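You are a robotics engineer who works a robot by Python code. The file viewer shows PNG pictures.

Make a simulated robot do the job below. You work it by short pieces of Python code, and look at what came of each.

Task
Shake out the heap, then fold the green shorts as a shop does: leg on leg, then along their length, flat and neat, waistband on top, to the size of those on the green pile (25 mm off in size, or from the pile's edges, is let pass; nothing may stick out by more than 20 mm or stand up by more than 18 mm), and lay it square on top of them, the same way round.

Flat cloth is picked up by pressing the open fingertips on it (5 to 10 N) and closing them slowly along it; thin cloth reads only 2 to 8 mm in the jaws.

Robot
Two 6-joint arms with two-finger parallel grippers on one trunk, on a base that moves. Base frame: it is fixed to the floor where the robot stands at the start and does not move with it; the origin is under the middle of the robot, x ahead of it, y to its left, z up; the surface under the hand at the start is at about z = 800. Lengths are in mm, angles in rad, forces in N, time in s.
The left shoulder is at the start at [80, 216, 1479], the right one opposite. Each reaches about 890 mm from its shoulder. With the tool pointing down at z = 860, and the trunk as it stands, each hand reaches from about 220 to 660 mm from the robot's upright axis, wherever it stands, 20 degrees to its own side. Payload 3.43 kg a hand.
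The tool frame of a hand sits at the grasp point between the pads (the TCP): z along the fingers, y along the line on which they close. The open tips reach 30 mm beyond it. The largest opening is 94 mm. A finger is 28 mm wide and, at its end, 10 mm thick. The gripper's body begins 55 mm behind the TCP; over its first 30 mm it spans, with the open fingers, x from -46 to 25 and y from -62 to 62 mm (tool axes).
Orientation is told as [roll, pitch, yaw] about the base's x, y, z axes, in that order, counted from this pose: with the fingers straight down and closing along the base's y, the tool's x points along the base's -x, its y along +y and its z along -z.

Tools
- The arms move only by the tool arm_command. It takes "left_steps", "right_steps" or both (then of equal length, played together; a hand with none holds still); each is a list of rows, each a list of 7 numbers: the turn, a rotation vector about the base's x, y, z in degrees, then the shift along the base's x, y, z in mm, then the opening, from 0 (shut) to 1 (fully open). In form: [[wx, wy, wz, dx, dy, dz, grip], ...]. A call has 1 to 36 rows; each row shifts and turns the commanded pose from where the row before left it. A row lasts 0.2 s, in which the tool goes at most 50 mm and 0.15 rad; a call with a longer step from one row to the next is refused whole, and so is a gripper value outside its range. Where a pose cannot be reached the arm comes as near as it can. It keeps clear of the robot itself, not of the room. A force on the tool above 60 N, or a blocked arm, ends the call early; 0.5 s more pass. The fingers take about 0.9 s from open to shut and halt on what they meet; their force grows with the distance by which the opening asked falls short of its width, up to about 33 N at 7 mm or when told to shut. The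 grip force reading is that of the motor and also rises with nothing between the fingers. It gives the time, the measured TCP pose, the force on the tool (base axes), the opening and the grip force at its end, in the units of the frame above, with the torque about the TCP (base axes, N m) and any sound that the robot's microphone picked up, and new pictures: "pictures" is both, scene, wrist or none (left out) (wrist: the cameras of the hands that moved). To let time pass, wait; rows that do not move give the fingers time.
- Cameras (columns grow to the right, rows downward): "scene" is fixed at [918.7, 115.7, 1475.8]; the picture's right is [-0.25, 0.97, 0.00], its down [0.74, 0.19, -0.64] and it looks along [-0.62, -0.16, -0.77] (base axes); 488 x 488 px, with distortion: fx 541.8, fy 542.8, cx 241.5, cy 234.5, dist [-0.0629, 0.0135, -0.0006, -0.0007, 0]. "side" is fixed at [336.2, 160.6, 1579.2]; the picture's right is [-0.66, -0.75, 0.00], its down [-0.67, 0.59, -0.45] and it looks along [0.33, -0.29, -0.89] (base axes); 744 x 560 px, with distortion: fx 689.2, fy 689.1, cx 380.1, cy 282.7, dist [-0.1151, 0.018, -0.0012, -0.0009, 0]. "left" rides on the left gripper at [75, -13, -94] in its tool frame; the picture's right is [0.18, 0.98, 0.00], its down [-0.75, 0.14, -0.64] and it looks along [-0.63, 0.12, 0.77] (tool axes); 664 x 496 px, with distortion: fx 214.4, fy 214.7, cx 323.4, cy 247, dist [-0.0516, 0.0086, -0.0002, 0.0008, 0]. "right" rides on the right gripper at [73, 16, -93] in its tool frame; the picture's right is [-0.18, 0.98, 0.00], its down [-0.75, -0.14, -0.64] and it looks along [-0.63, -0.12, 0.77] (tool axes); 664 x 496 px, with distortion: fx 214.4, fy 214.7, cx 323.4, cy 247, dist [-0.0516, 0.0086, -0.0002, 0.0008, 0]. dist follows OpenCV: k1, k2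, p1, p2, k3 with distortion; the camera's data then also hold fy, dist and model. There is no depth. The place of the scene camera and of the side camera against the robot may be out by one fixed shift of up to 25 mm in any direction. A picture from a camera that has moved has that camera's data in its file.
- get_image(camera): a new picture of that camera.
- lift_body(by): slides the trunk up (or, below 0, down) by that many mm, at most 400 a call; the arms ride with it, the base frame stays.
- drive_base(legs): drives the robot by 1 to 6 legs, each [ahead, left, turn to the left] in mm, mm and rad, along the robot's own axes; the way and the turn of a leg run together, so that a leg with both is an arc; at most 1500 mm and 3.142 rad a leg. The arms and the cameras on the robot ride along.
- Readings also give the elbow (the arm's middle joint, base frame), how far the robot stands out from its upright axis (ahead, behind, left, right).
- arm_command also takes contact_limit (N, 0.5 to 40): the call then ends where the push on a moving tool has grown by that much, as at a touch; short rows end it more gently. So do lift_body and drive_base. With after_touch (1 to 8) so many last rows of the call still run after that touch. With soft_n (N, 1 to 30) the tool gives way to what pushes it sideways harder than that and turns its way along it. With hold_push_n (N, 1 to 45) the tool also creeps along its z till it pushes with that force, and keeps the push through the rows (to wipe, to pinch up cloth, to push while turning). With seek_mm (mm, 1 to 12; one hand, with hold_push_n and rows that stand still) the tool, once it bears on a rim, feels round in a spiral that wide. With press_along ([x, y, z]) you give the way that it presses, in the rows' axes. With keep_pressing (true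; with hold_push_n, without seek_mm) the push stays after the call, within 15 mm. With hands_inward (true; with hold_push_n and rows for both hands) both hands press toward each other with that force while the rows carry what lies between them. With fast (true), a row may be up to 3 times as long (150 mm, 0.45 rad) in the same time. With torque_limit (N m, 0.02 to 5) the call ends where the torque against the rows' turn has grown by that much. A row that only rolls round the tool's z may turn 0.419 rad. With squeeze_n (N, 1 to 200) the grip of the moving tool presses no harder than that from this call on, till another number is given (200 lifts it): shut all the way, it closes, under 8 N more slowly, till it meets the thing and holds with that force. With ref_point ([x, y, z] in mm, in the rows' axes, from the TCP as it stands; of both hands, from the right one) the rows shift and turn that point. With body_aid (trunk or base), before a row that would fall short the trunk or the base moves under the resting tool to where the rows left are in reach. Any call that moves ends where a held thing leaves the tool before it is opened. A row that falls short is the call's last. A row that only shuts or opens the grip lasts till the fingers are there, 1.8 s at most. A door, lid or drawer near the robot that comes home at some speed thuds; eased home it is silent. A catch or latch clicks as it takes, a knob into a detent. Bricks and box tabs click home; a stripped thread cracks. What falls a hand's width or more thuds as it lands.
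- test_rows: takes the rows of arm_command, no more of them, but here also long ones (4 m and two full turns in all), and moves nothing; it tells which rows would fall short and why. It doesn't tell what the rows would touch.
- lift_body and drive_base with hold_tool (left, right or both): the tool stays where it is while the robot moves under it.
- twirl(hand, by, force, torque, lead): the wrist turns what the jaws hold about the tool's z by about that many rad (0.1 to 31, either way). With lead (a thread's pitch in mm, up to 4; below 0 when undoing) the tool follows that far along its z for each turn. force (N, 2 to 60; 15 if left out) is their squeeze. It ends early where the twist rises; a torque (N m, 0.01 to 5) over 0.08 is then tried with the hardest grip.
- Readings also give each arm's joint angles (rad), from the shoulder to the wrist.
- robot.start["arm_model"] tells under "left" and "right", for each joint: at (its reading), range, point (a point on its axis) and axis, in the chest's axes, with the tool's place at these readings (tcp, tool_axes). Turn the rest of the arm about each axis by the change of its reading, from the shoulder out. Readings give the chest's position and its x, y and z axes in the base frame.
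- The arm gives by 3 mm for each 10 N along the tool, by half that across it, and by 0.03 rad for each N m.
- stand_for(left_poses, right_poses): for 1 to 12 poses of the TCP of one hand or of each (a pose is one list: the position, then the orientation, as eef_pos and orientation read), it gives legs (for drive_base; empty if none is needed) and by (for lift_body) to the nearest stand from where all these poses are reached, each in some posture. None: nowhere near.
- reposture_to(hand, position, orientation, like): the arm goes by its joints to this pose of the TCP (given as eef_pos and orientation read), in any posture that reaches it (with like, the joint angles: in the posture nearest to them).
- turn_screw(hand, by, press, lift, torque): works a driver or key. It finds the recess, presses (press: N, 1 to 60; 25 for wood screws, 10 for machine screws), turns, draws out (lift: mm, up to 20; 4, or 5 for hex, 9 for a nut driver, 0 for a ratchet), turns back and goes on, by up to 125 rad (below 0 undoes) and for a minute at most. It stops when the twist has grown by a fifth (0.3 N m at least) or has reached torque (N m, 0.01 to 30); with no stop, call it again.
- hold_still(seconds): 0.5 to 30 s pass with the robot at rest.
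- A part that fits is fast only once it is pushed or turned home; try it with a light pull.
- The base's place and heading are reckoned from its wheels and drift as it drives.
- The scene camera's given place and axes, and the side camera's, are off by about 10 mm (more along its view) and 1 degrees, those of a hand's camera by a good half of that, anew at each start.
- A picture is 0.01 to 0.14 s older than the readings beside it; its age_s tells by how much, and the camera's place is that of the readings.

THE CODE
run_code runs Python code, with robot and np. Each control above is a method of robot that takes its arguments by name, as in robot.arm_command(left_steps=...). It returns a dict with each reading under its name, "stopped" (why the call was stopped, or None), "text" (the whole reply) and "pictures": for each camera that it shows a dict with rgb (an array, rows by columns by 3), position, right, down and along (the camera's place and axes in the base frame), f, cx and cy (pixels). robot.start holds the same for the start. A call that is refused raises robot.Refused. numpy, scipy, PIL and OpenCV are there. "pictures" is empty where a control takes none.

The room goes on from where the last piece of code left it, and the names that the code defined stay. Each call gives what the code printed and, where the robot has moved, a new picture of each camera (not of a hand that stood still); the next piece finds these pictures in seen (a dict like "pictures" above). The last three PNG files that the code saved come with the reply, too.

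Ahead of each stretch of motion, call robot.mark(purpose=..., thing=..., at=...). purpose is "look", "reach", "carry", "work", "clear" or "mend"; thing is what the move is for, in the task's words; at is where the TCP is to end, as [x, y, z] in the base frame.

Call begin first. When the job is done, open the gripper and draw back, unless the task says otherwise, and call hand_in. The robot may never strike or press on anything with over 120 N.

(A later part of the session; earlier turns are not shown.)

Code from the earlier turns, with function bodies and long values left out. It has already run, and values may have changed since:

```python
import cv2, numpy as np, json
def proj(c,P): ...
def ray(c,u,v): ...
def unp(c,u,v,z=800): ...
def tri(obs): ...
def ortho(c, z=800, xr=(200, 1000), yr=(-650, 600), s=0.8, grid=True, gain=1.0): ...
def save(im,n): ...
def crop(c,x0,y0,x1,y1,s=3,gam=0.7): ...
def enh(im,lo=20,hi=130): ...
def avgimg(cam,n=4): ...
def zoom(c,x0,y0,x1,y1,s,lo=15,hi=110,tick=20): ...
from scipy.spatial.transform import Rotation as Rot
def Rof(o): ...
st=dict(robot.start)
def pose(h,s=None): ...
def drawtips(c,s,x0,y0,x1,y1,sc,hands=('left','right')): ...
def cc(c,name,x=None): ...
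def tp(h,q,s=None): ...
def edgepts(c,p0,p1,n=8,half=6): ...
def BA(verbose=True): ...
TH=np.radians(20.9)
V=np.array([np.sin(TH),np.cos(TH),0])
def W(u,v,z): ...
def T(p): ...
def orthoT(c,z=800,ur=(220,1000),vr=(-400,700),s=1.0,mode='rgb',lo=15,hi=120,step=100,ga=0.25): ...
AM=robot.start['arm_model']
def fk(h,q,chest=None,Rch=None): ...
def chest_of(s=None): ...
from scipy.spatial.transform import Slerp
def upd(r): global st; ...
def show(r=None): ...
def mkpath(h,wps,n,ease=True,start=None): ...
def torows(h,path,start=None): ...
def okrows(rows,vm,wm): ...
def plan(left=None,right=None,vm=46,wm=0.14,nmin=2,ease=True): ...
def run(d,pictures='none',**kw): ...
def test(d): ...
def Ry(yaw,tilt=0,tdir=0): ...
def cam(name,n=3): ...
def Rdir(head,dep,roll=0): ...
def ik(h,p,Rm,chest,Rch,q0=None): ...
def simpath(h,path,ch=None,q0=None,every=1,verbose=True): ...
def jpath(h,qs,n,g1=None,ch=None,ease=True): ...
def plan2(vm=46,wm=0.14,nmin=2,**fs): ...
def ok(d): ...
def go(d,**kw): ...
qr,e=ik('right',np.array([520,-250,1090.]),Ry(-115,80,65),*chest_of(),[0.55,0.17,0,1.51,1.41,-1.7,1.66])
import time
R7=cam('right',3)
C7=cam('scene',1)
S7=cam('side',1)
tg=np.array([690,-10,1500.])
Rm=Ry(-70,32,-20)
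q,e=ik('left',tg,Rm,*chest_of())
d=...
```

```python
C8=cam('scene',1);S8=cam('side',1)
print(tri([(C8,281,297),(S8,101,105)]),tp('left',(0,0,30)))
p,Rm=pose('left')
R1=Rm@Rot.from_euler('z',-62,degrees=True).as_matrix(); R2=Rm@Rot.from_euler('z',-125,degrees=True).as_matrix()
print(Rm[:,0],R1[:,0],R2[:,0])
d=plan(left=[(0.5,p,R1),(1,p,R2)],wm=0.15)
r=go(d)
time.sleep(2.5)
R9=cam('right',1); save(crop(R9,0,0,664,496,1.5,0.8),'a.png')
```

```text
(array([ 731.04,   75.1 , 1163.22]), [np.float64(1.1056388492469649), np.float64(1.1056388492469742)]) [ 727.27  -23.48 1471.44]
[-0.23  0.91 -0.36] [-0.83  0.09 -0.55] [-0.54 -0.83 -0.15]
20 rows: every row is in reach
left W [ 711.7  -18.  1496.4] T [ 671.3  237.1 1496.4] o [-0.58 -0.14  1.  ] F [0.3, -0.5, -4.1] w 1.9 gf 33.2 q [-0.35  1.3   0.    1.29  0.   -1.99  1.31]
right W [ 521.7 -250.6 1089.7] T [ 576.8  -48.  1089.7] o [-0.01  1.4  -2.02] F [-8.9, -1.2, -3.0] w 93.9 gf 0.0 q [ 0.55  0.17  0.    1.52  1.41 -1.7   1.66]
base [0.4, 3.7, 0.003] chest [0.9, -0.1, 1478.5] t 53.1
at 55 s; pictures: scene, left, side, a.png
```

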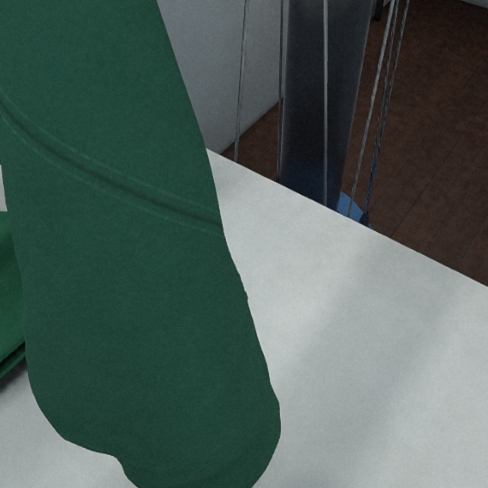

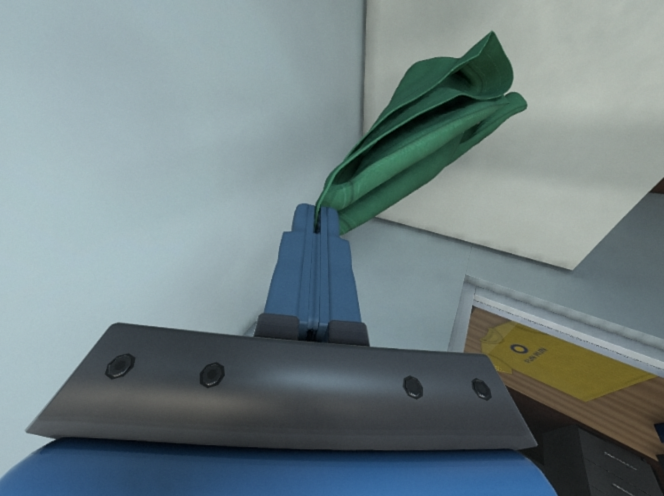

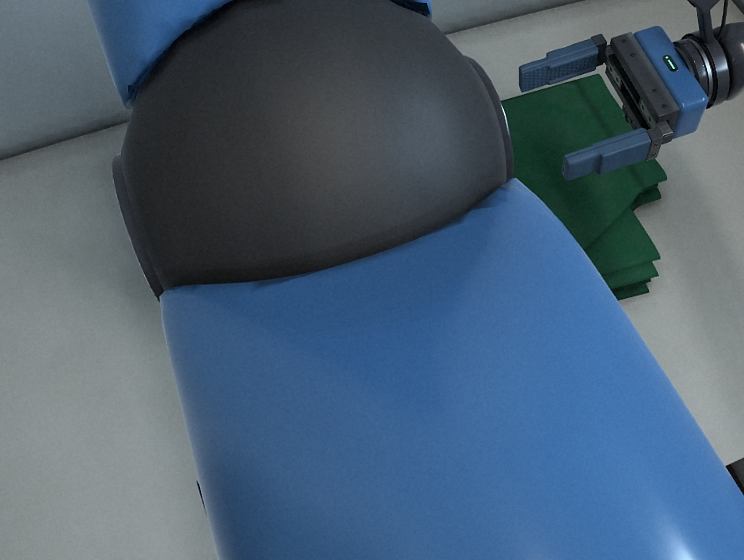

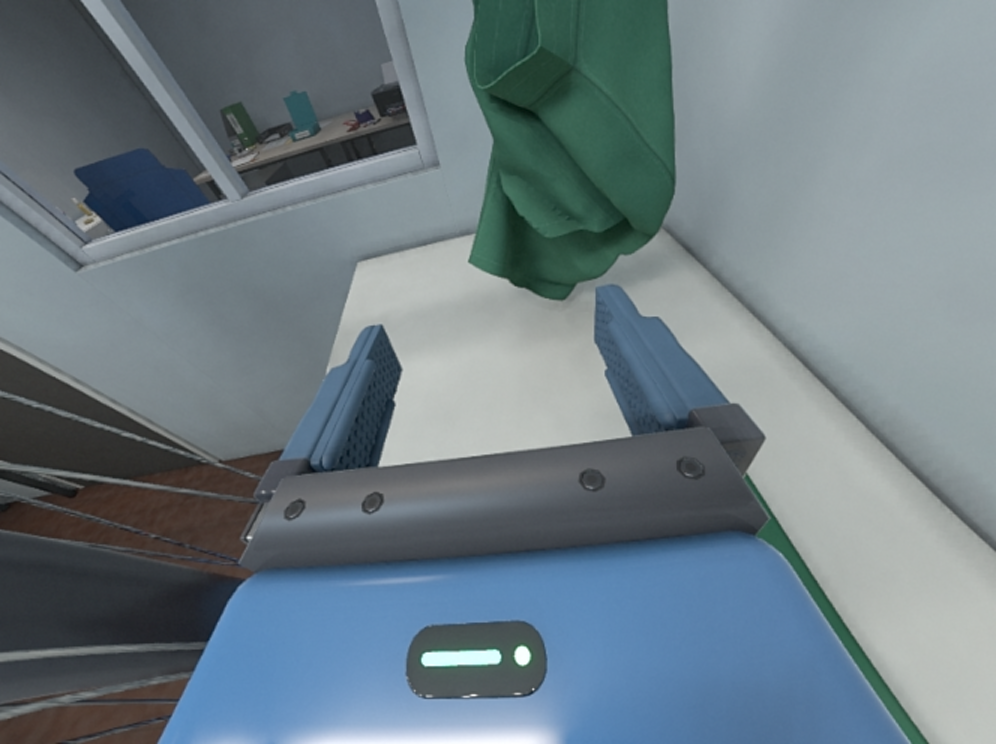

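```python
time.sleep(2.5)
R9=cam('right',1);L9=cam('left',1)
R9b=cam('right',1)
print(np.abs(R9['rgb'].astype(int)-R9b['rgb'])[0:200,300:460].mean())
save(zoom(R9,290,0,470,170,6,15,140,10),'a.png');save(zoom(L9,300,15,545,245,4.5,15,140,10),'b.png')
```

```text
3.2395833333333335
at 55 s; pictures: a.png, b.png
```

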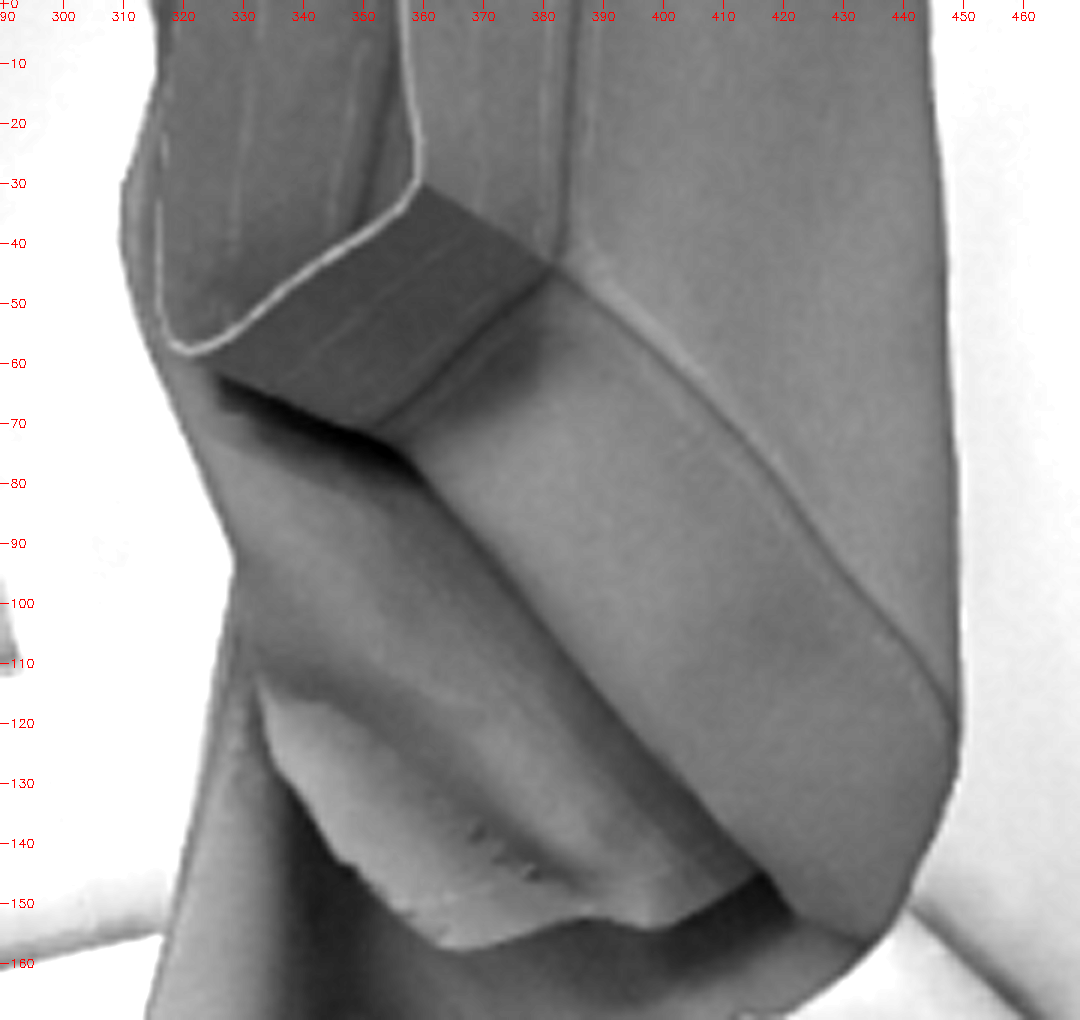

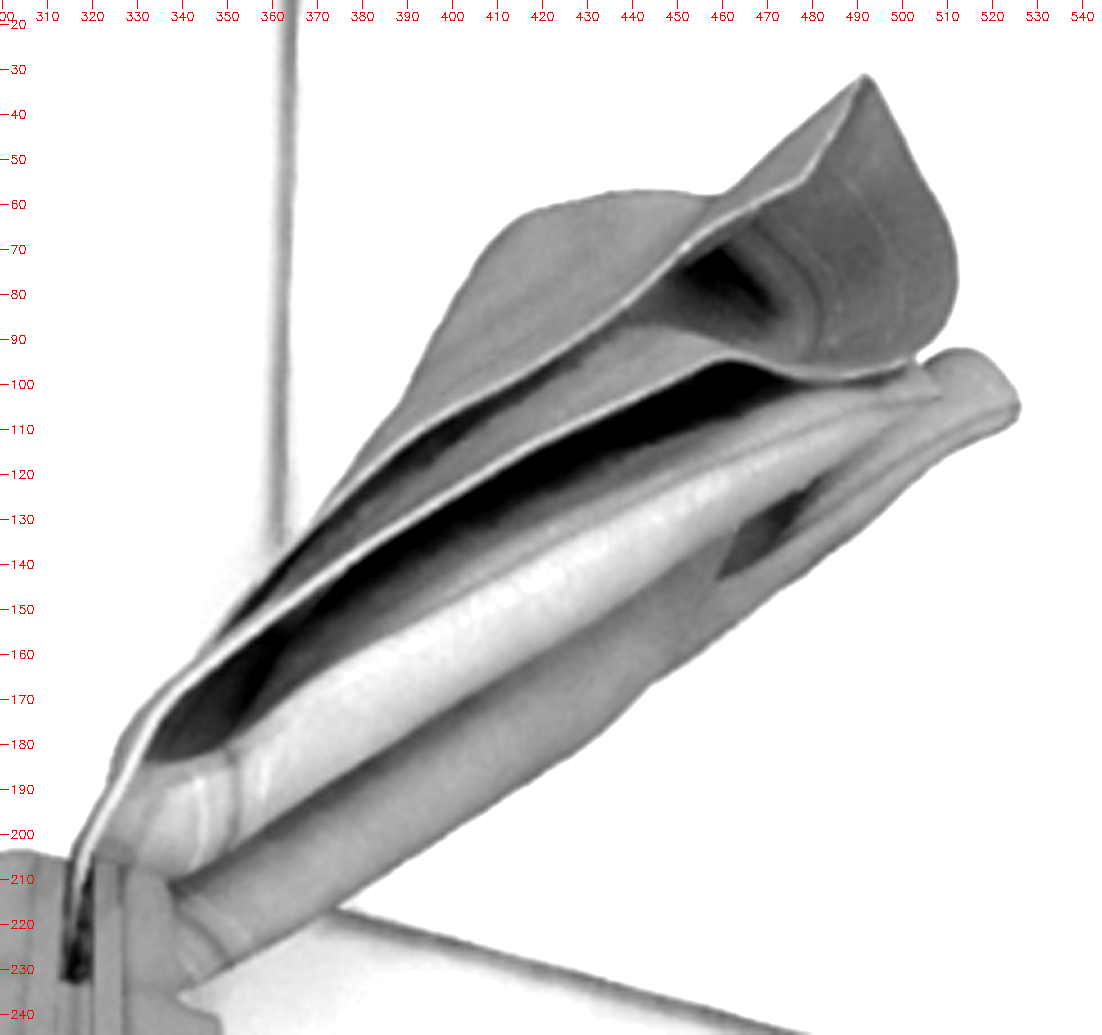

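```python
A_,e=tri([(R9,359,30),(L9,492,31)]);print('A',A_,e)
B_,e=tri([(R9,321,58),(L9,511,84)]);print('B',B_,e)
K_,e=tri([(R9,316,30),(L9,503,94)]);print('K',K_,e)
print('kink',tri([(R9,356,3),(L9,478,55)]))
print('seamT',tri([(R9,382,44),(L9,460,58)]))
print(tp('left',(0,0,25)),np.linalg.norm(A_-tp('left',(0,0,25))))
print(pose('right'))
```

```text
A [ 651.23  -98.42 1163.96] [np.float64(1.4876301844011763), np.float64(1.4876301844010218)]
B [ 636.32  -37.24 1144.07] [np.float64(0.3943795272597679), np.float64(0.39437952725974934)]
K [ 641.84  -29.91 1168.13] [np.float64(2.304574276370547), np.float64(2.3045742763705226)]
kink (array([ 663.26,  -80.13, 1181.73]), [np.float64(2.933340878153552), np.float64(2.9333408781535155)])
seamT (array([ 686.47,  -87.47, 1147.33]), [np.float64(1.8648582314638782), np.float64(1.8648582314637194)])
[ 724.87  -22.9  1475.72] 329.1169812756238
(array([ 521.7, -250.6, 1089.7]), array([[ 0.08,  0.9 ,  0.42],
       [ 0.16, -0.43,  0.89],
       [ 0.98, -0.  , -0.17]]))
at 55 s; pictures: none, as the robot has not moved
```

```python
def nrm(v): v=np.array(v,float); return v/np.linalg.norm(v)
def Rzx(z,x):
    z=nrm(z);x=nrm(np.array(x)-np.dot(x,z)*z);return np.stack([x,np.cross(z,x),z],1)
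Rg=Rzx([0.87,0.2,-0.44],[0.08,0.9,0.43]); print(Rg)
G=A_+15*Rg[:,0]-3*Rg[:,2]
pre=G-70*Rg[:,2]
print(G,pre,ik('right',G,Rg,*chest_of()))
robot.mark(purpose='reach',thing='free corner of the waistband of the green shorts',at=G.tolist())
d=plan(right=[(1,pre,Rg)])
r=go(d)
R10=cam('right',2);L10=cam('left',2)
save(zoom(R10,200,60,460,300,4,15,140,10),'a.png');save(zoom(L10,400,0,664,200,4,15,140,10),'b.png')
```

```text
[[ 0.03  0.48  0.87]
 [ 0.89 -0.41  0.2 ]
 [ 0.46  0.77 -0.44]]
[ 649.01  -85.69 1172.15] [ 587.82  -99.75 1203.1 ] (array([-0.22,  0.2 ,  0.  ,  1.91,  0.  , -1.  ,  2.1 ]), np.float64(1.0780523558604745e-12))
11 rows: every row is in reach
left W [ 711.7  -17.9 1495.9] T [ 671.3  237.2 1495.9] o [-0.58 -0.14  1.  ] F [0.2, -0.8, -4.4] w 1.9 gf 33.8 q [-0.35  1.29  0.    1.29  0.   -1.99  1.31]
right W [ 586.4  -99.5 1203.3] T [ 583.3  116.2 1203.3] o [ 1.04  0.47 -1.6 ] F [-6.5, 2.8, 0.1] w 93.9 gf 0.1 q [-0.23  0.09  0.    2.18 -0.   -1.16  2.1 ]
base [0.4, 3.7, 0.003] chest [0.9, 0.0, 1478.5] t 58.1
at 58 s; pictures: scene, right, side, a.png, b.png
```

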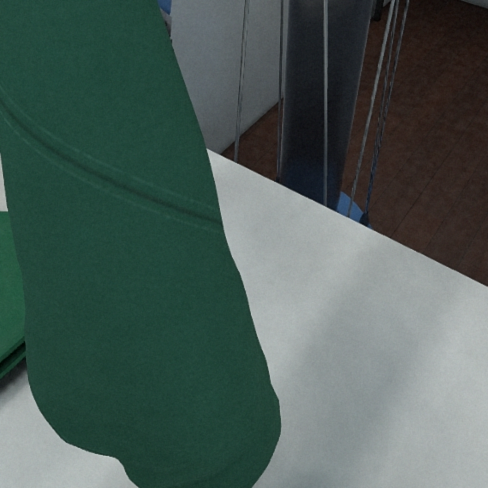

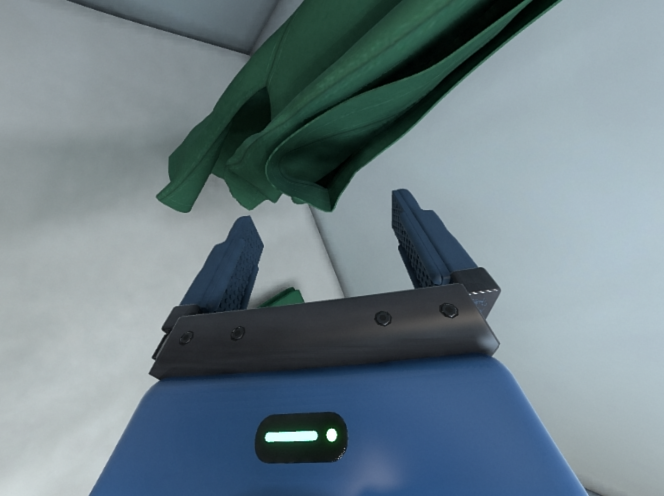

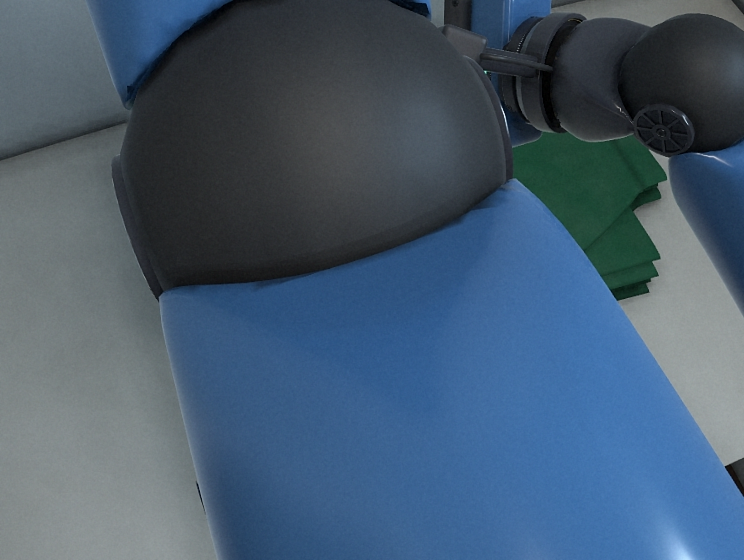

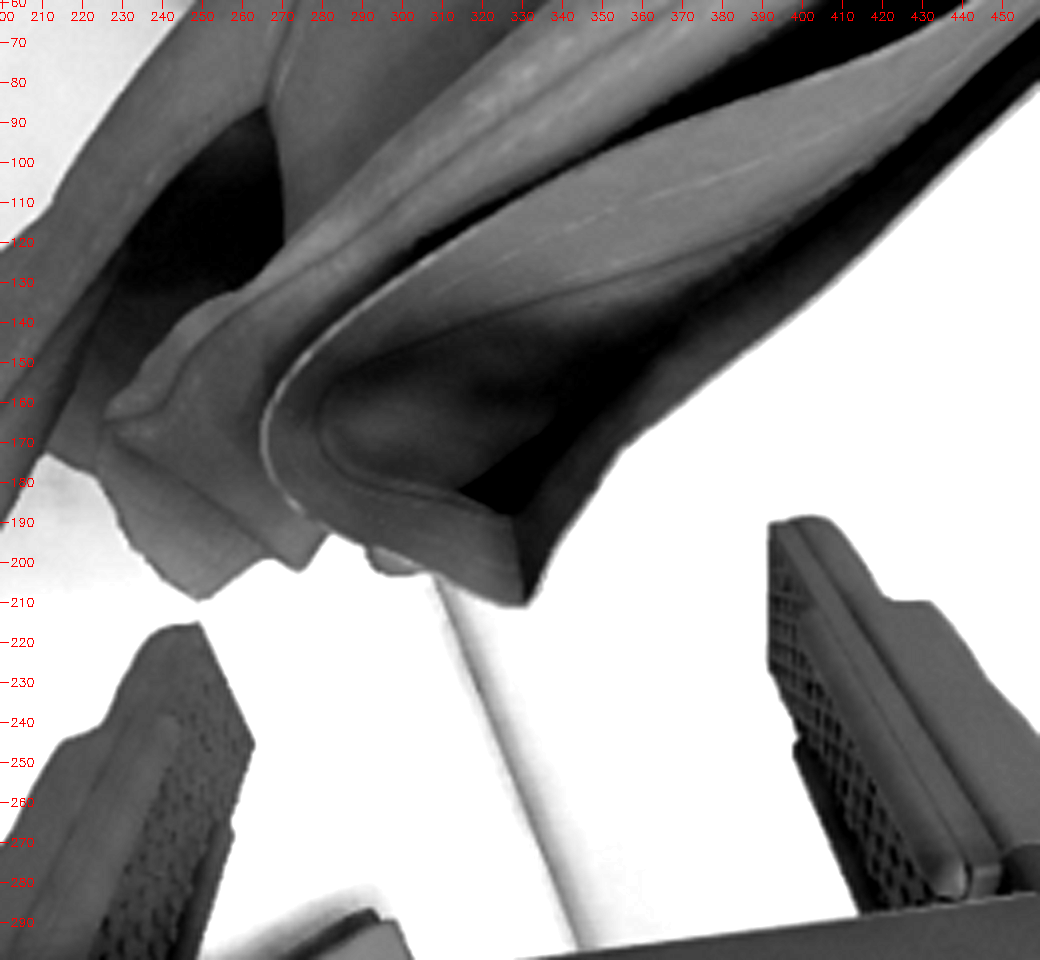

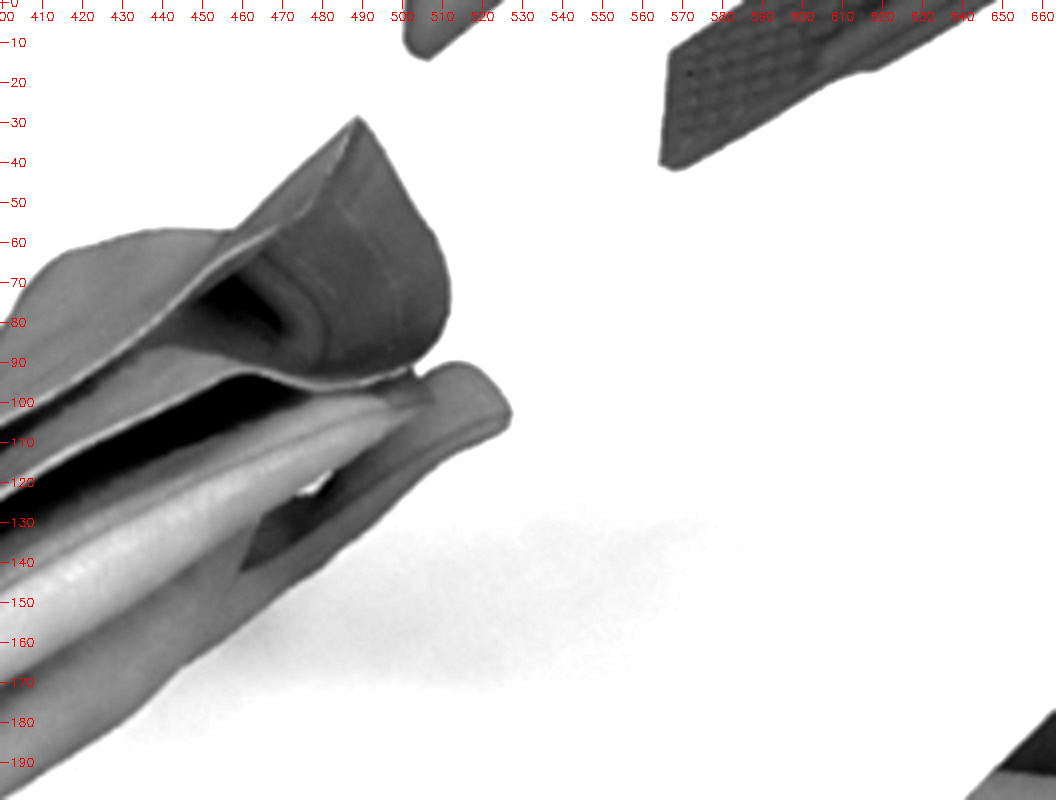

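```python
A2,e=tri([(R10,331,211),(L10,489,29)]);print('A',A2,e)
p,Rm=pose('right')
def tl(P): return ((P-p)@Rm).round(1)
print(tl(A2))
print('3view',tri([(R10,331,211),(R9,359,30)]), 'seamT',tri([(R10,328,188),(R9,382,44)]))
sT=tri([(R10,328,188),(R9,382,44)])[0];print(tl(sT),tl(B_),tl(K_),tl(tri([(R10,355,171),(L10,478,53)])[0]))
for q in [(14,-47,30),(-14,-47,30)]: print(proj(L10,tp('right',q)))
```

```text
A [ 655.  -103.3 1162.3] [np.float64(0.871842931816207), np.float64(0.871842931816286)]
[-20.    3.6  77.4]
3view (array([ 648.65, -101.79, 1165.56]), [np.float64(1.851709403892802), np.float64(1.8517094038927344)]) seamT (array([ 683.47,  -89.98, 1148.79]), [np.float64(1.6129518103816938), np.float64(1.6129518103817921)])
[-13.5   1.7 110.9] [ 29.9 -46.7  82.5] [ 47.5 -28.5  78. ] [14.5 28.2 72.9]
[568.35  37.87]
[571.16   7.44]
at 58 s; pictures: none, as the robot has not moved
```

```python
G=p+Rm@np.array([-3,1,76.])
robot.mark(purpose='reach',thing='free corner of the waistband of the green shorts',at=G.tolist())
d=plan(right=[(1,G,Rm)],vm=22)
d['right']+=[[0,0,0,0,0,0,float(x)] for x in (0.75,0.5,0.3,0.1,0,0,0)]
r=go(d)
R11=cam('right',2);L11=cam('left',2)
save(zoom(R11,200,60,460,300,4,15,140,10),'a.png');save(zoom(L11,400,0,664,200,4,15,140,10),'b.png')
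```

```text
12 rows: every row is in reach
left W [ 711.7  -18.  1495.8] T [ 671.3  237.1 1495.8] o [-0.58 -0.14  1.  ] F [-0.5, -0.6, -3.5] w 1.9 gf 33.3 q [-0.35  1.29  0.    1.29  0.   -1.99  1.31]
right W [ 653.5  -87.1 1169.2] T [ 641.6  151.8 1169.2] o [ 1.04  0.48 -1.6 ] F [-5.7, 2.9, -0.5] w 7.1 gf 9.1 q [-0.22  0.21  0.    1.9   0.01 -0.99  2.1 ]
base [0.4, 3.7, 0.003] chest [0.9, -0.1, 1478.5] t 68.6
at 69 s; pictures: scene, right, side, a.png, b.png
```

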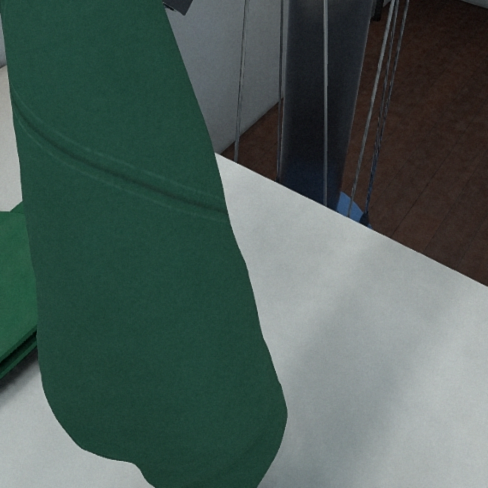

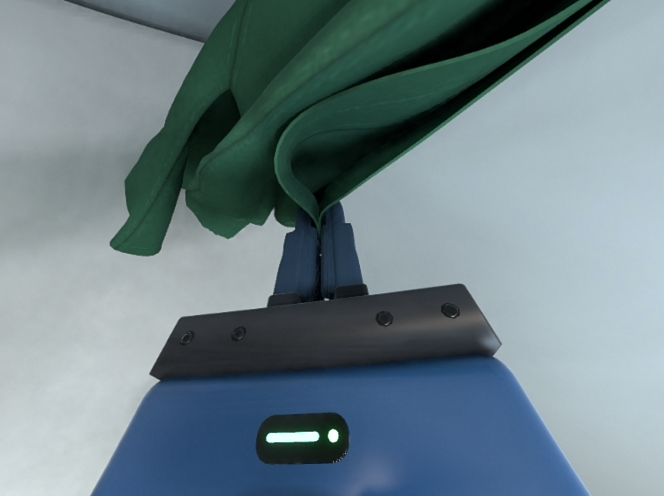

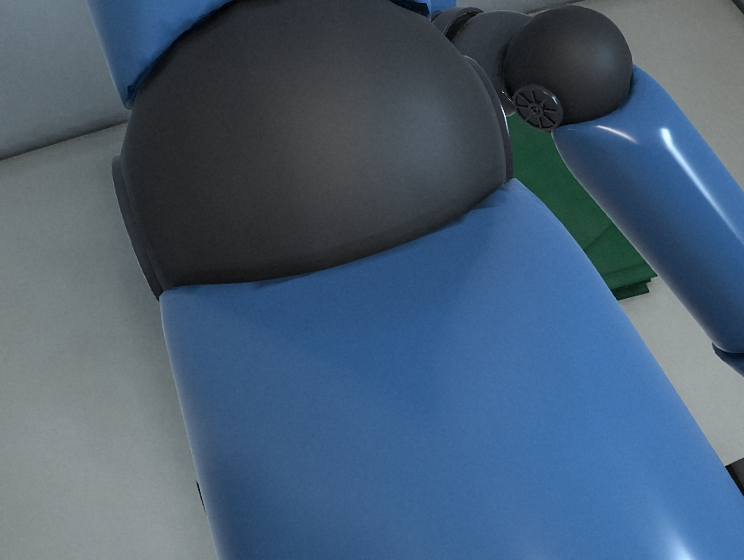

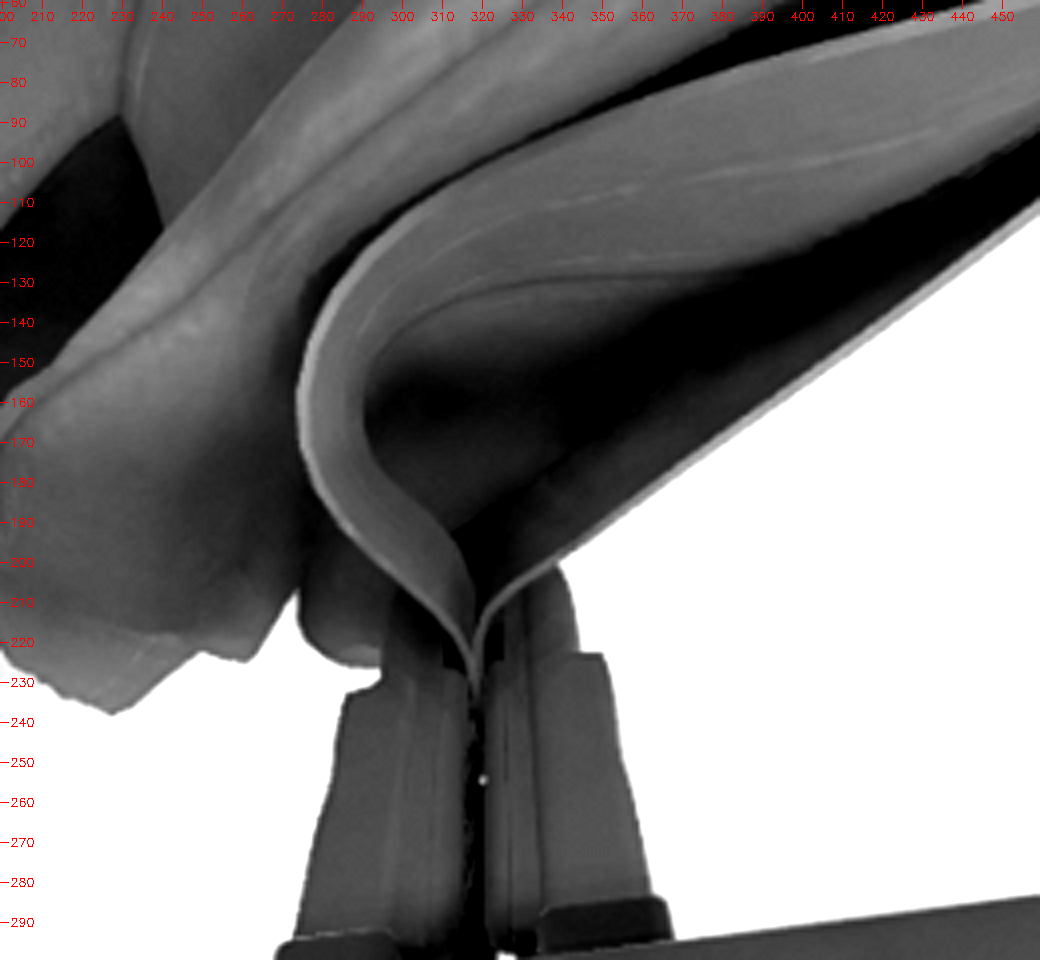

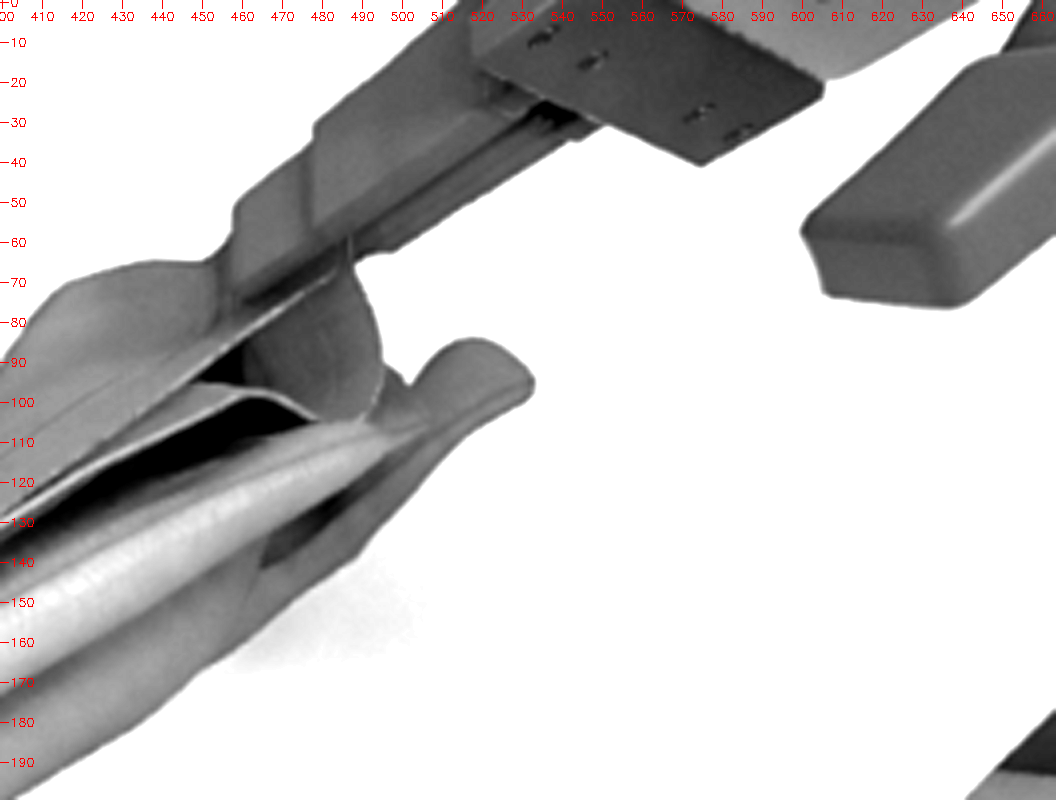

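```python
# fast analytic IK from the arm model (spherical wrist)
def chestT(u,v,hd,z=1478.5):
    a=np.radians(hd)-TH
    return W(u,v,z),Rot.from_euler('z',a).as_matrix()
LU=np.hypot(np.hypot(144.1-79.6,2.1),358.5); 
def fastik(h,p,Rm,chest,Rch,q0=None):
    sg=1 if h=='left' else -1
    Pw=Rch.T@(p-205*Rm[:,2]-chest); Rl=Rch.T@Rm
    d=Pw-np.array([79.6,215.6*sg,0.2]); yaw=np.arctan2(d[1],d[0]); r=np.hypot(d[0],d[1]); D=np.hypot(r,d[2])
    L1,L2=364.3,319.8
    if D>L1+L2-1: return None
    ca=(L1*L1+D*D-L2*L2)/(2*L1*D); cb=(L2*L2+D*D-L1*L1)/(2*L2*D)
    if abs(ca)>1 or abs(cb)>1: return None
    el=np.arctan2(d[2],r); e1=el-np.arccos(ca); e2=el+np.arccos(cb)
    q1=e1-E1;q3=e2-E2-q1; fa=q1+q3-np.pi/2
    f=np.array([np.cos(fa)*np.cos(yaw),np.cos(fa)*np.sin(yaw),np.sin(fa)]); side=np.array([np.sin(yaw),-np.cos(yaw),0]); up=np.cross(side,f)
    z=Rl[:,2]; q5=-np.arccos(np.clip(z@f,-1,1)); n=np.cross(z,f); n=n/(np.linalg.norm(n)+1e-9)
    q4=np.arctan2(np.cross(side,n)@(-f),side@n)
    y0=-n; q6=np.arctan2(np.cross(y0,Rl[:,1])@(-z),y0@Rl[:,1])
    q=np.array([yaw*sg,q1,0,q3,q4*sg,q5,q6*sg])
    S=chest+Rch@np.array([79.6,215.6*sg,0.2]); E=S+Rch@np.array([np.cos(e1)*np.cos(yaw),np.cos(e1)*np.sin(yaw),np.sin(e1)])*L1
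    return q,S,E,p-205*Rm[:,2]
E1=np.arctan2(-358.5,64.53)-0.07575; E2=np.arctan2(97.7,304.36)-0.07575-1.92161
for h in('left','right'):
    print(fastik(h,*pose(h),*chest_of())[0],st[h+'_joint angles'])
print(fastik('right',np.array([520,-250,1090.]),Ry(-115,80,65),*chest_of())[0],qr)
print(fastik('left',np.array([620,110,1480.]),Ry(-135,72,45),*chest_of())[0])
```

```text
[-0.35  1.29  0.    1.29  0.   -1.99  1.31] [-0.354, 1.293, 0.0, 1.293, 0.002, -1.99, 1.309]
[-0.22  0.21  0.    1.89  0.01 -0.99  2.1 ] [-0.218, 0.208, 0.0, 1.895, 0.009, -0.993, 2.1]
[ 0.55  0.16  0.    1.52  1.41 -1.7   1.66] [ 0.55  0.17  0.    1.51  1.41 -1.7   1.66]
[-0.54  0.87  0.    1.83 -1.22 -1.75 -2.7 ]
at 69 s; pictures: none, as the robot has not moved
```

```python
def segd(a,b,c,d):
    s=np.linspace(0,1,9)[:,None]
    P=a+s*(b-a); e=d-c; t=np.clip(((P-c)@e)/(e@e+1e-9),0,1)[:,None]
    return np.linalg.norm(P-(c+t*e),axis=1).min()
def caps(h,p,Rm,ikr):
    q,S,E,Wr=ikr; cm=p+Rm@np.array([85,-13 if h=='left' else 16,-100])
    return [(S,E,58),(E,Wr,48),(Wr,p-95*Rm[:,2],48),(p-70*Rm[:,2]-35*Rm[:,1],p-70*Rm[:,2]+35*Rm[:,1],32),(cm,p-140*Rm[:,2],25),(p-50*Rm[:,2],p+18*Rm[:,2],18)]
LIM=np.array(AM['left']['range'])
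def margin(pl,pr,ch,detail=False):
    m={}; C={}
    for h,pp in(('left',pl),('right',pr)):
        if pp is None: continue
        r=fastik(h,pp[0],pp[1],*ch)
        if r is None: return (-999,{h:'reach'}) if detail else -999
        q=r[0]; idx=[0,1,3,4,5,6]
        jm=np.minimum(q-LIM[:,0],LIM[:,1]-q)[idx]; m[h+'j%d'%idx[int(jm.argmin())]]=jm.min()*200
        m[h+'elb']=(q[3]-0.25)*200; m[h+'sing']=(abs(q[5])-0.1)*200
        C[h]=caps(h,pp[0],pp[1],r)
        m[h+'tab']=min(r[2][2]-58-845,r[3][2]-48-845)
        m[h+'wall']=min(671-T(x)[1]-rad for a,b,rad in C[h][:5] for x in(a,b))
        c0=ch[0]; m[h+'col']=min(segd(a,b,c0*[1,1,0],c0+[0,0,150])-rad-110 for a,b,rad in C[h][1:])
    if len(C)==2: m['arms']=min(segd(a,b,c,d)-r1-r2 for a,b,r1 in C['left'] for c,d,r2 in C['right'])
    mm=min(m.values())
    return (mm,{k:round(v) for k,v in m.items() if v<mm+40}) if detail else mm
HV=90-20.9; HU=-20.9
UC=550
def layposes(UC=UC,lean=0):
    out=[]
    for v,z,t in [(590,1340,62),(520,1260,58),(400,1130,50),(280,1000,42),(170,890,34),(105,838,28)]:
        Rm=Ry(HU,t,HV); Rr=Rot.from_rotvec(-V*np.radians(lean)).as_matrix()@Rm
        out.append(((W(UC-160,v,z),Rm),(W(UC+160,v,z),Rr)))
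    return out
res=[]
for lean in (0,15):
  PP=layposes(UC,lean)
  for u0 in (0,40,80,110):
    for v0 in range(-150,301,50):
        for hd in range(20,91,10):
            for zc in (1478,1400,1330):
                ch=chestT(u0,v0,hd,zc); res.append((min(margin(a,b,ch) for a,b in PP),lean,u0,v0,hd,zc))
res.sort(reverse=True)
for x in res[:15]: print(x)
x=res[0]
for a,b in layposes(UC,x[1]): print(margin(a,b,chestT(*x[2:]),True))
```

```text
(np.float64(-1.3852572293980074), 15, 80, 50, 30, 1478)
(np.float64(-1.3852572293980074), 0, 80, 50, 30, 1478)
(np.float64(-1.3969944110932602), 15, 80, -150, 70, 1478)
(np.float64(-1.620358821557403), 15, 40, 50, 40, 1478)
(np.float64(-1.620358821557403), 0, 40, 50, 40, 1478)
(np.float64(-3.494801467965601), 15, 80, 0, 40, 1478)
(np.float64(-3.494801467965601), 0, 80, 0, 40, 1478)
(np.float64(-3.608891486846346), 15, 80, -50, 50, 1478)
(np.float64(-3.608891486846346), 0, 80, -50, 50, 1478)
(np.float64(-4.098936136785653), 15, 40, 0, 50, 1478)
(np.float64(-4.098936136785653), 0, 40, 0, 50, 1478)
(np.float64(-4.180955761507278), 15, 80, -100, 60, 1400)
(np.float64(-4.180955761507278), 0, 80, -100, 60, 1400)
(np.float64(-4.370995085495821), 15, 80, -100, 60, 1330)
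(np.float64(-4.523587129105181), 15, 80, -50, 50, 1400)
(np.float64(31.669206733790254), {'leftj5': 32})
(np.float64(22.227725600091077), {'leftj5': 22})
(np.float64(2.340162818251823), {'leftj5': 2})
(np.float64(5.428860901575527), {'leftj5': 5, 'leftcol': 40, 'arms': 45})
(np.float64(13.117487747728575), {'leftj5': 44, 'leftcol': 13, 'arms': 18})
(np.float64(-1.3852572293980074), {'leftcol': -1, 'arms': 22})
at 69 s; pictures: none, as the robot has not moved
```

```python
def layposes(UC=UC,half=162):
    out=[]
    for v,z,tl_,tr_ in [(600,1335,66,62),(525,1255,66,58),(405,1125,62,50),(285,1000,50,42),(175,890,36,34),(110,838,26,28)]:
        out.append(((W(UC-half,v,z),Ry(HU,tl_,HV)),(W(UC+half,v,z),Ry(HU,tr_,HV))))
    return out
PP=layposes(); res=[]
for u0 in (0,20,40,60,80):
    for v0 in range(-25,126,25):
        for hd in range(20,56,5):
            for zc in (1478,1440,1400):
                ch=chestT(u0,v0,hd,zc); res.append((round(min(margin(a,b,ch) for a,b in PP)),u0,v0,hd,zc))
res.sort(reverse=True); print(res[:12])
x=res[0]
for a,b in PP: print(margin(a,b,chestT(*x[1:]),True))
ch=chestT(*x[1:])
for v in (350,400,450,500):
  for z in (1380,1450):
    for t in (55,70):
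        print(v,z,t,margin((W(UC-162,v,z),Ry(HU,t,HV)),(W(UC+162,v,z),Ry(HU,t,HV)),ch,True))
```

```text
[(0, 40, 100, 30, 1478), (-1, 40, 75, 35, 1478), (-3, 60, 50, 35, 1440), (-4, 60, 25, 40, 1440), (-4, 40, 100, 35, 1478), (-4, 40, 50, 40, 1478), (-5, 60, 25, 40, 1478), (-5, 40, -25, 55, 1478), (-6, 80, 75, 30, 1478), (-6, 60, 0, 45, 1478), (-6, 60, 0, 45, 1440), (-6, 40, 75, 40, 1478)]
(np.float64(28.008354340950348), {'leftj5': 40, 'rightelb': 28})
(np.float64(32.895621593866764), {'leftj5': 33})
(np.float64(5.639073345371459), {'leftj5': 6, 'arms': 42})
(np.float64(0.49823608934520536), {'leftj5': 0, 'leftcol': 27, 'arms': 7})
(np.float64(5.091603230890058), {'leftcol': 5, 'arms': 36})
(np.float64(2.9882234899215803), {'leftcol': 3})
350 1380 55 (np.float64(-51.57021582790415), {'leftj5': -52})
350 1380 70 (np.float64(-14.161370769651782), {'leftj5': -14})
350 1450 55 (np.float64(-48.205298963093135), {'leftj5': -48})
350 1450 70 (np.float64(-7.154277856140823), {'leftj5': -7})
400 1380 55 (np.float64(-42.72826247047217), {'leftj5': -43})
400 1380 70 (np.float64(-2.1870198136598518), {'leftj5': -2})
400 1450 55 (np.float64(-41.83410000571541), {'leftj5': -42})
400 1450 70 (np.float64(2.176908866544025), {'leftj5': 2})
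450 1380 55 (np.float64(-34.4116285577754), {'leftj5': -34})
450 1380 70 (np.float64(9.352747277761564), {'leftj5': 9})
450 1450 55 (np.float64(-36.7087593998118), {'leftj5': -37})
450 1450 70 (np.float64(10.274510351575916), {'leftj5': 10})
500 1380 55 (np.float64(-26.16797598333731), {'leftj5': -26})
500 1380 70 (np.float64(20.676480710756717), {'leftj5': 21})
500 1450 55 (np.float64(-32.094069528504306), {'leftj5': -32})
500 1450 70 (np.float64(17.60807219711449), {'leftj5': 18})
at 69 s; pictures: none, as the robot has not moved
```

```python
def chk(d_paths,ch=None,every=2):
    ch=ch or chest_of(); n=len(next(iter(d_paths.values()))); worst=(1e9,)
    for i in range(n):
        a=d_paths['left'][i][:2] if 'left' in d_paths else pose('left'); b=d_paths['right'][i][:2] if 'right' in d_paths else pose('right')
        m=margin(a,b,ch,True)
        if m[0]<worst[0]: worst=(m[0],i,m[1])
    print('worst',worst)
def rows2path(h,rows):
    p,Rm=pose(h);out=[]
    for r in rows:
        p=p+r[3:6];Rm=Rot.from_rotvec(np.radians(r[:3])).as_matrix()@Rm;out.append((p,Rm,r[6]))
    return out
def chkd(d): chk({h:rows2path(h,r) for h,r in d.items()})
def gap(pl,pr): return np.linalg.norm(pl[0]+12*pl[1][:,2]-pr[0])
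hb=-78; bd=np.array([np.cos(np.radians(hb)),np.sin(np.radians(hb)),0]); c0=np.array([615,50,1400.])
Rs=Ry(hb,65,hb+90)
PL=c0-158*bd-12*Rs[:,2];PR=c0+158*bd
wl=[(0.5,[655,75,1470],Ry(-15,48,-5)),(1,PL,Rs)]; wr=[(0.5,[650,-105,1260],None),(1,PR,Rs)]
wr[0]=(0.5,wr[0][1],Slerp([0,1],Rot.from_matrix([pose('right')[1],Rs]))(0.5).as_matrix())
d=plan(left=wl,right=wr,wm=0.14); chkd(d)
print([round(gap(a,b)) for a,b in zip(rows2path('left',d['left']),rows2path('right',d['right']))]); print(ok(d))
```

```text
worst (np.float64(-9.957139675839421), 8, {'leftj5': -10})
[328, 325, 321, 317, 312, 307, 301, 295, 289, 283, 278, 273, 268, 265, 264, 263, 265, 269, 274, 280, 287, 295, 303, 310, 316]
25 rows: left hand would fall short: row 4, 5, 6, 7, 8, 10, 12, 14, 15 (row 4: joint 5 at its end (1 is at the shoulder); short by 8.0 mm and 0.087 rad; another posture of the arm reaches the last pose; with body_aid the robot looks for a place from which the rows are in reach)
False
at 69 s; pictures: scene, side
```

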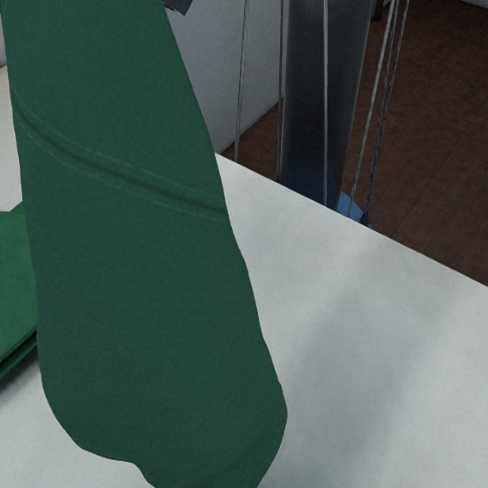

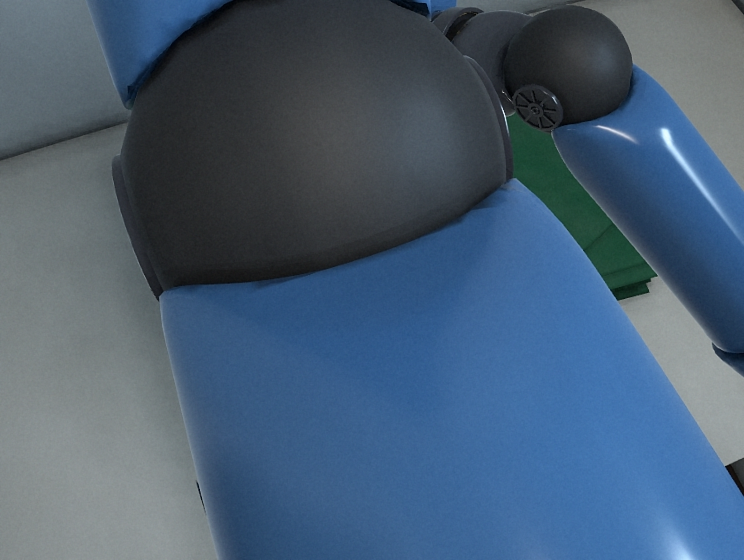

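```python
wl=[(0.25,[695,25,1488],Ry(22,48,-14)),(0.55,[650,95,1455],Ry(-20,58,-3)),(1,PL,Rs)]
d=plan(left=wl,right=wr,wm=0.145); chkd(d)
print([round(gap(a,b)) for a,b in zip(rows2path('left',d['left']),rows2path('right',d['right']))])
robot.mark(purpose='work',thing='spread the waistband of the green shorts between both hands',at=PL.tolist())
r=go(d)
```

```text
worst (np.float64(4.169030848868083), 0, {'leftj5': 4})
[328, 326, 323, 320, 316, 311, 306, 301, 295, 288, 281, 275, 270, 267, 265, 265, 266, 269, 274, 279, 285, 292, 298, 305, 311, 316]
26 rows: every row is in reach
left W [ 571.3  202.3 1405.7] T [ 461.5  392.8 1405.7] o [ 1.14 -0.01 -1.36] F [-1.6, 0.1, -0.7] w 1.9 gf 33.0 q [-0.16  0.54  0.    2.42 -0.34 -1.83 -1.5 ]
right W [ 647.8 -103.5 1399.7] T [ 642.1  134.4 1399.7] o [ 1.14  0.   -1.36] F [-4.1, 3.2, -0.4] w 6.8 gf 9.6 q [-0.19  0.62  0.    2.14  0.02 -1.63  1.56]
base [0.4, 3.7, 0.003] chest [0.6, 0.1, 1478.5] t 74.9
at 75 s; pictures: scene, right, left, side
```

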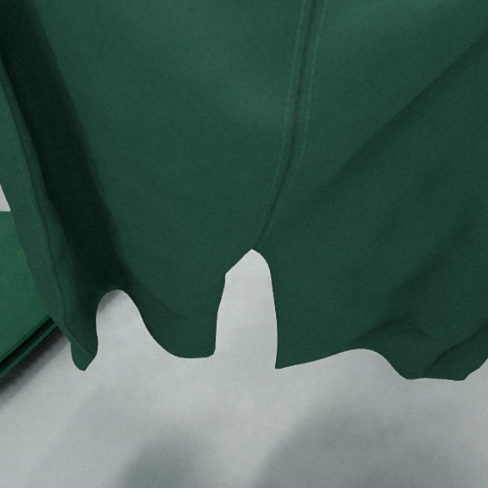

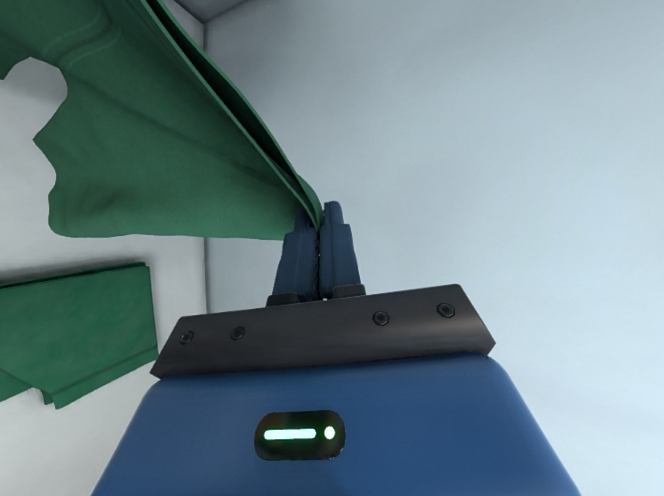

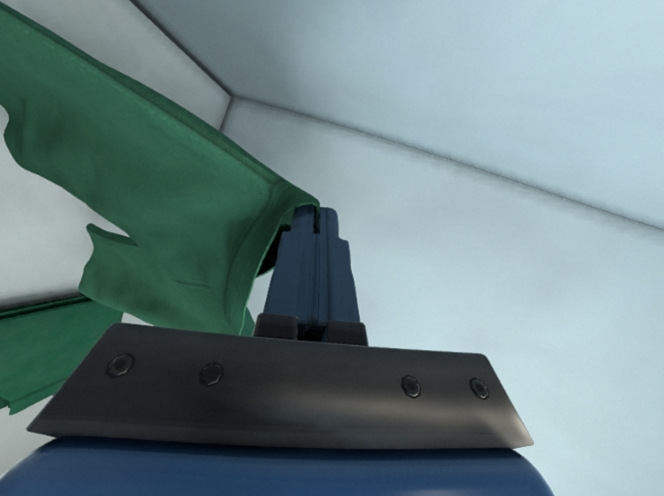

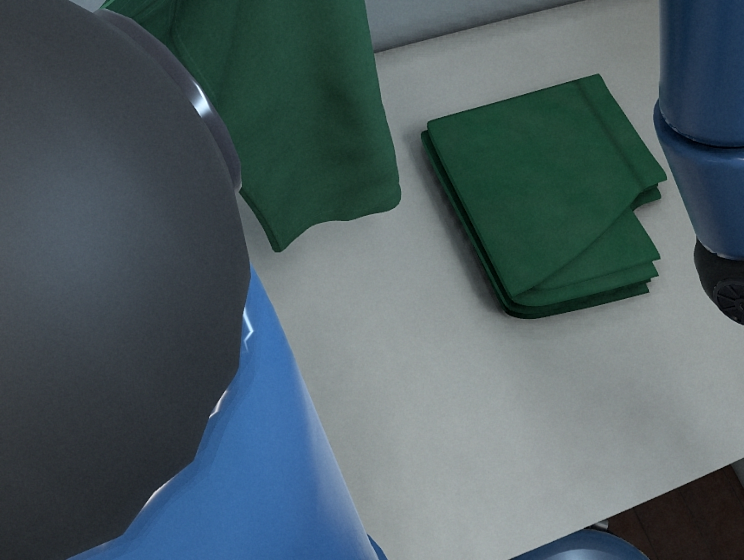

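```python
time.sleep(2.5)
R12=cam('right',2);L12=cam('left',2);C12=cam('scene',1);S12=cam('side',3)
save(zoom(R12,0,0,380,300,3,10,130),'a.png');save(zoom(L12,0,0,380,350,3,10,130),'b.png');save(zoom(C12,0,0,488,420,2,5,110),'c.png')
```

```text
at 78 s; pictures: a.png, b.png, c.png
```

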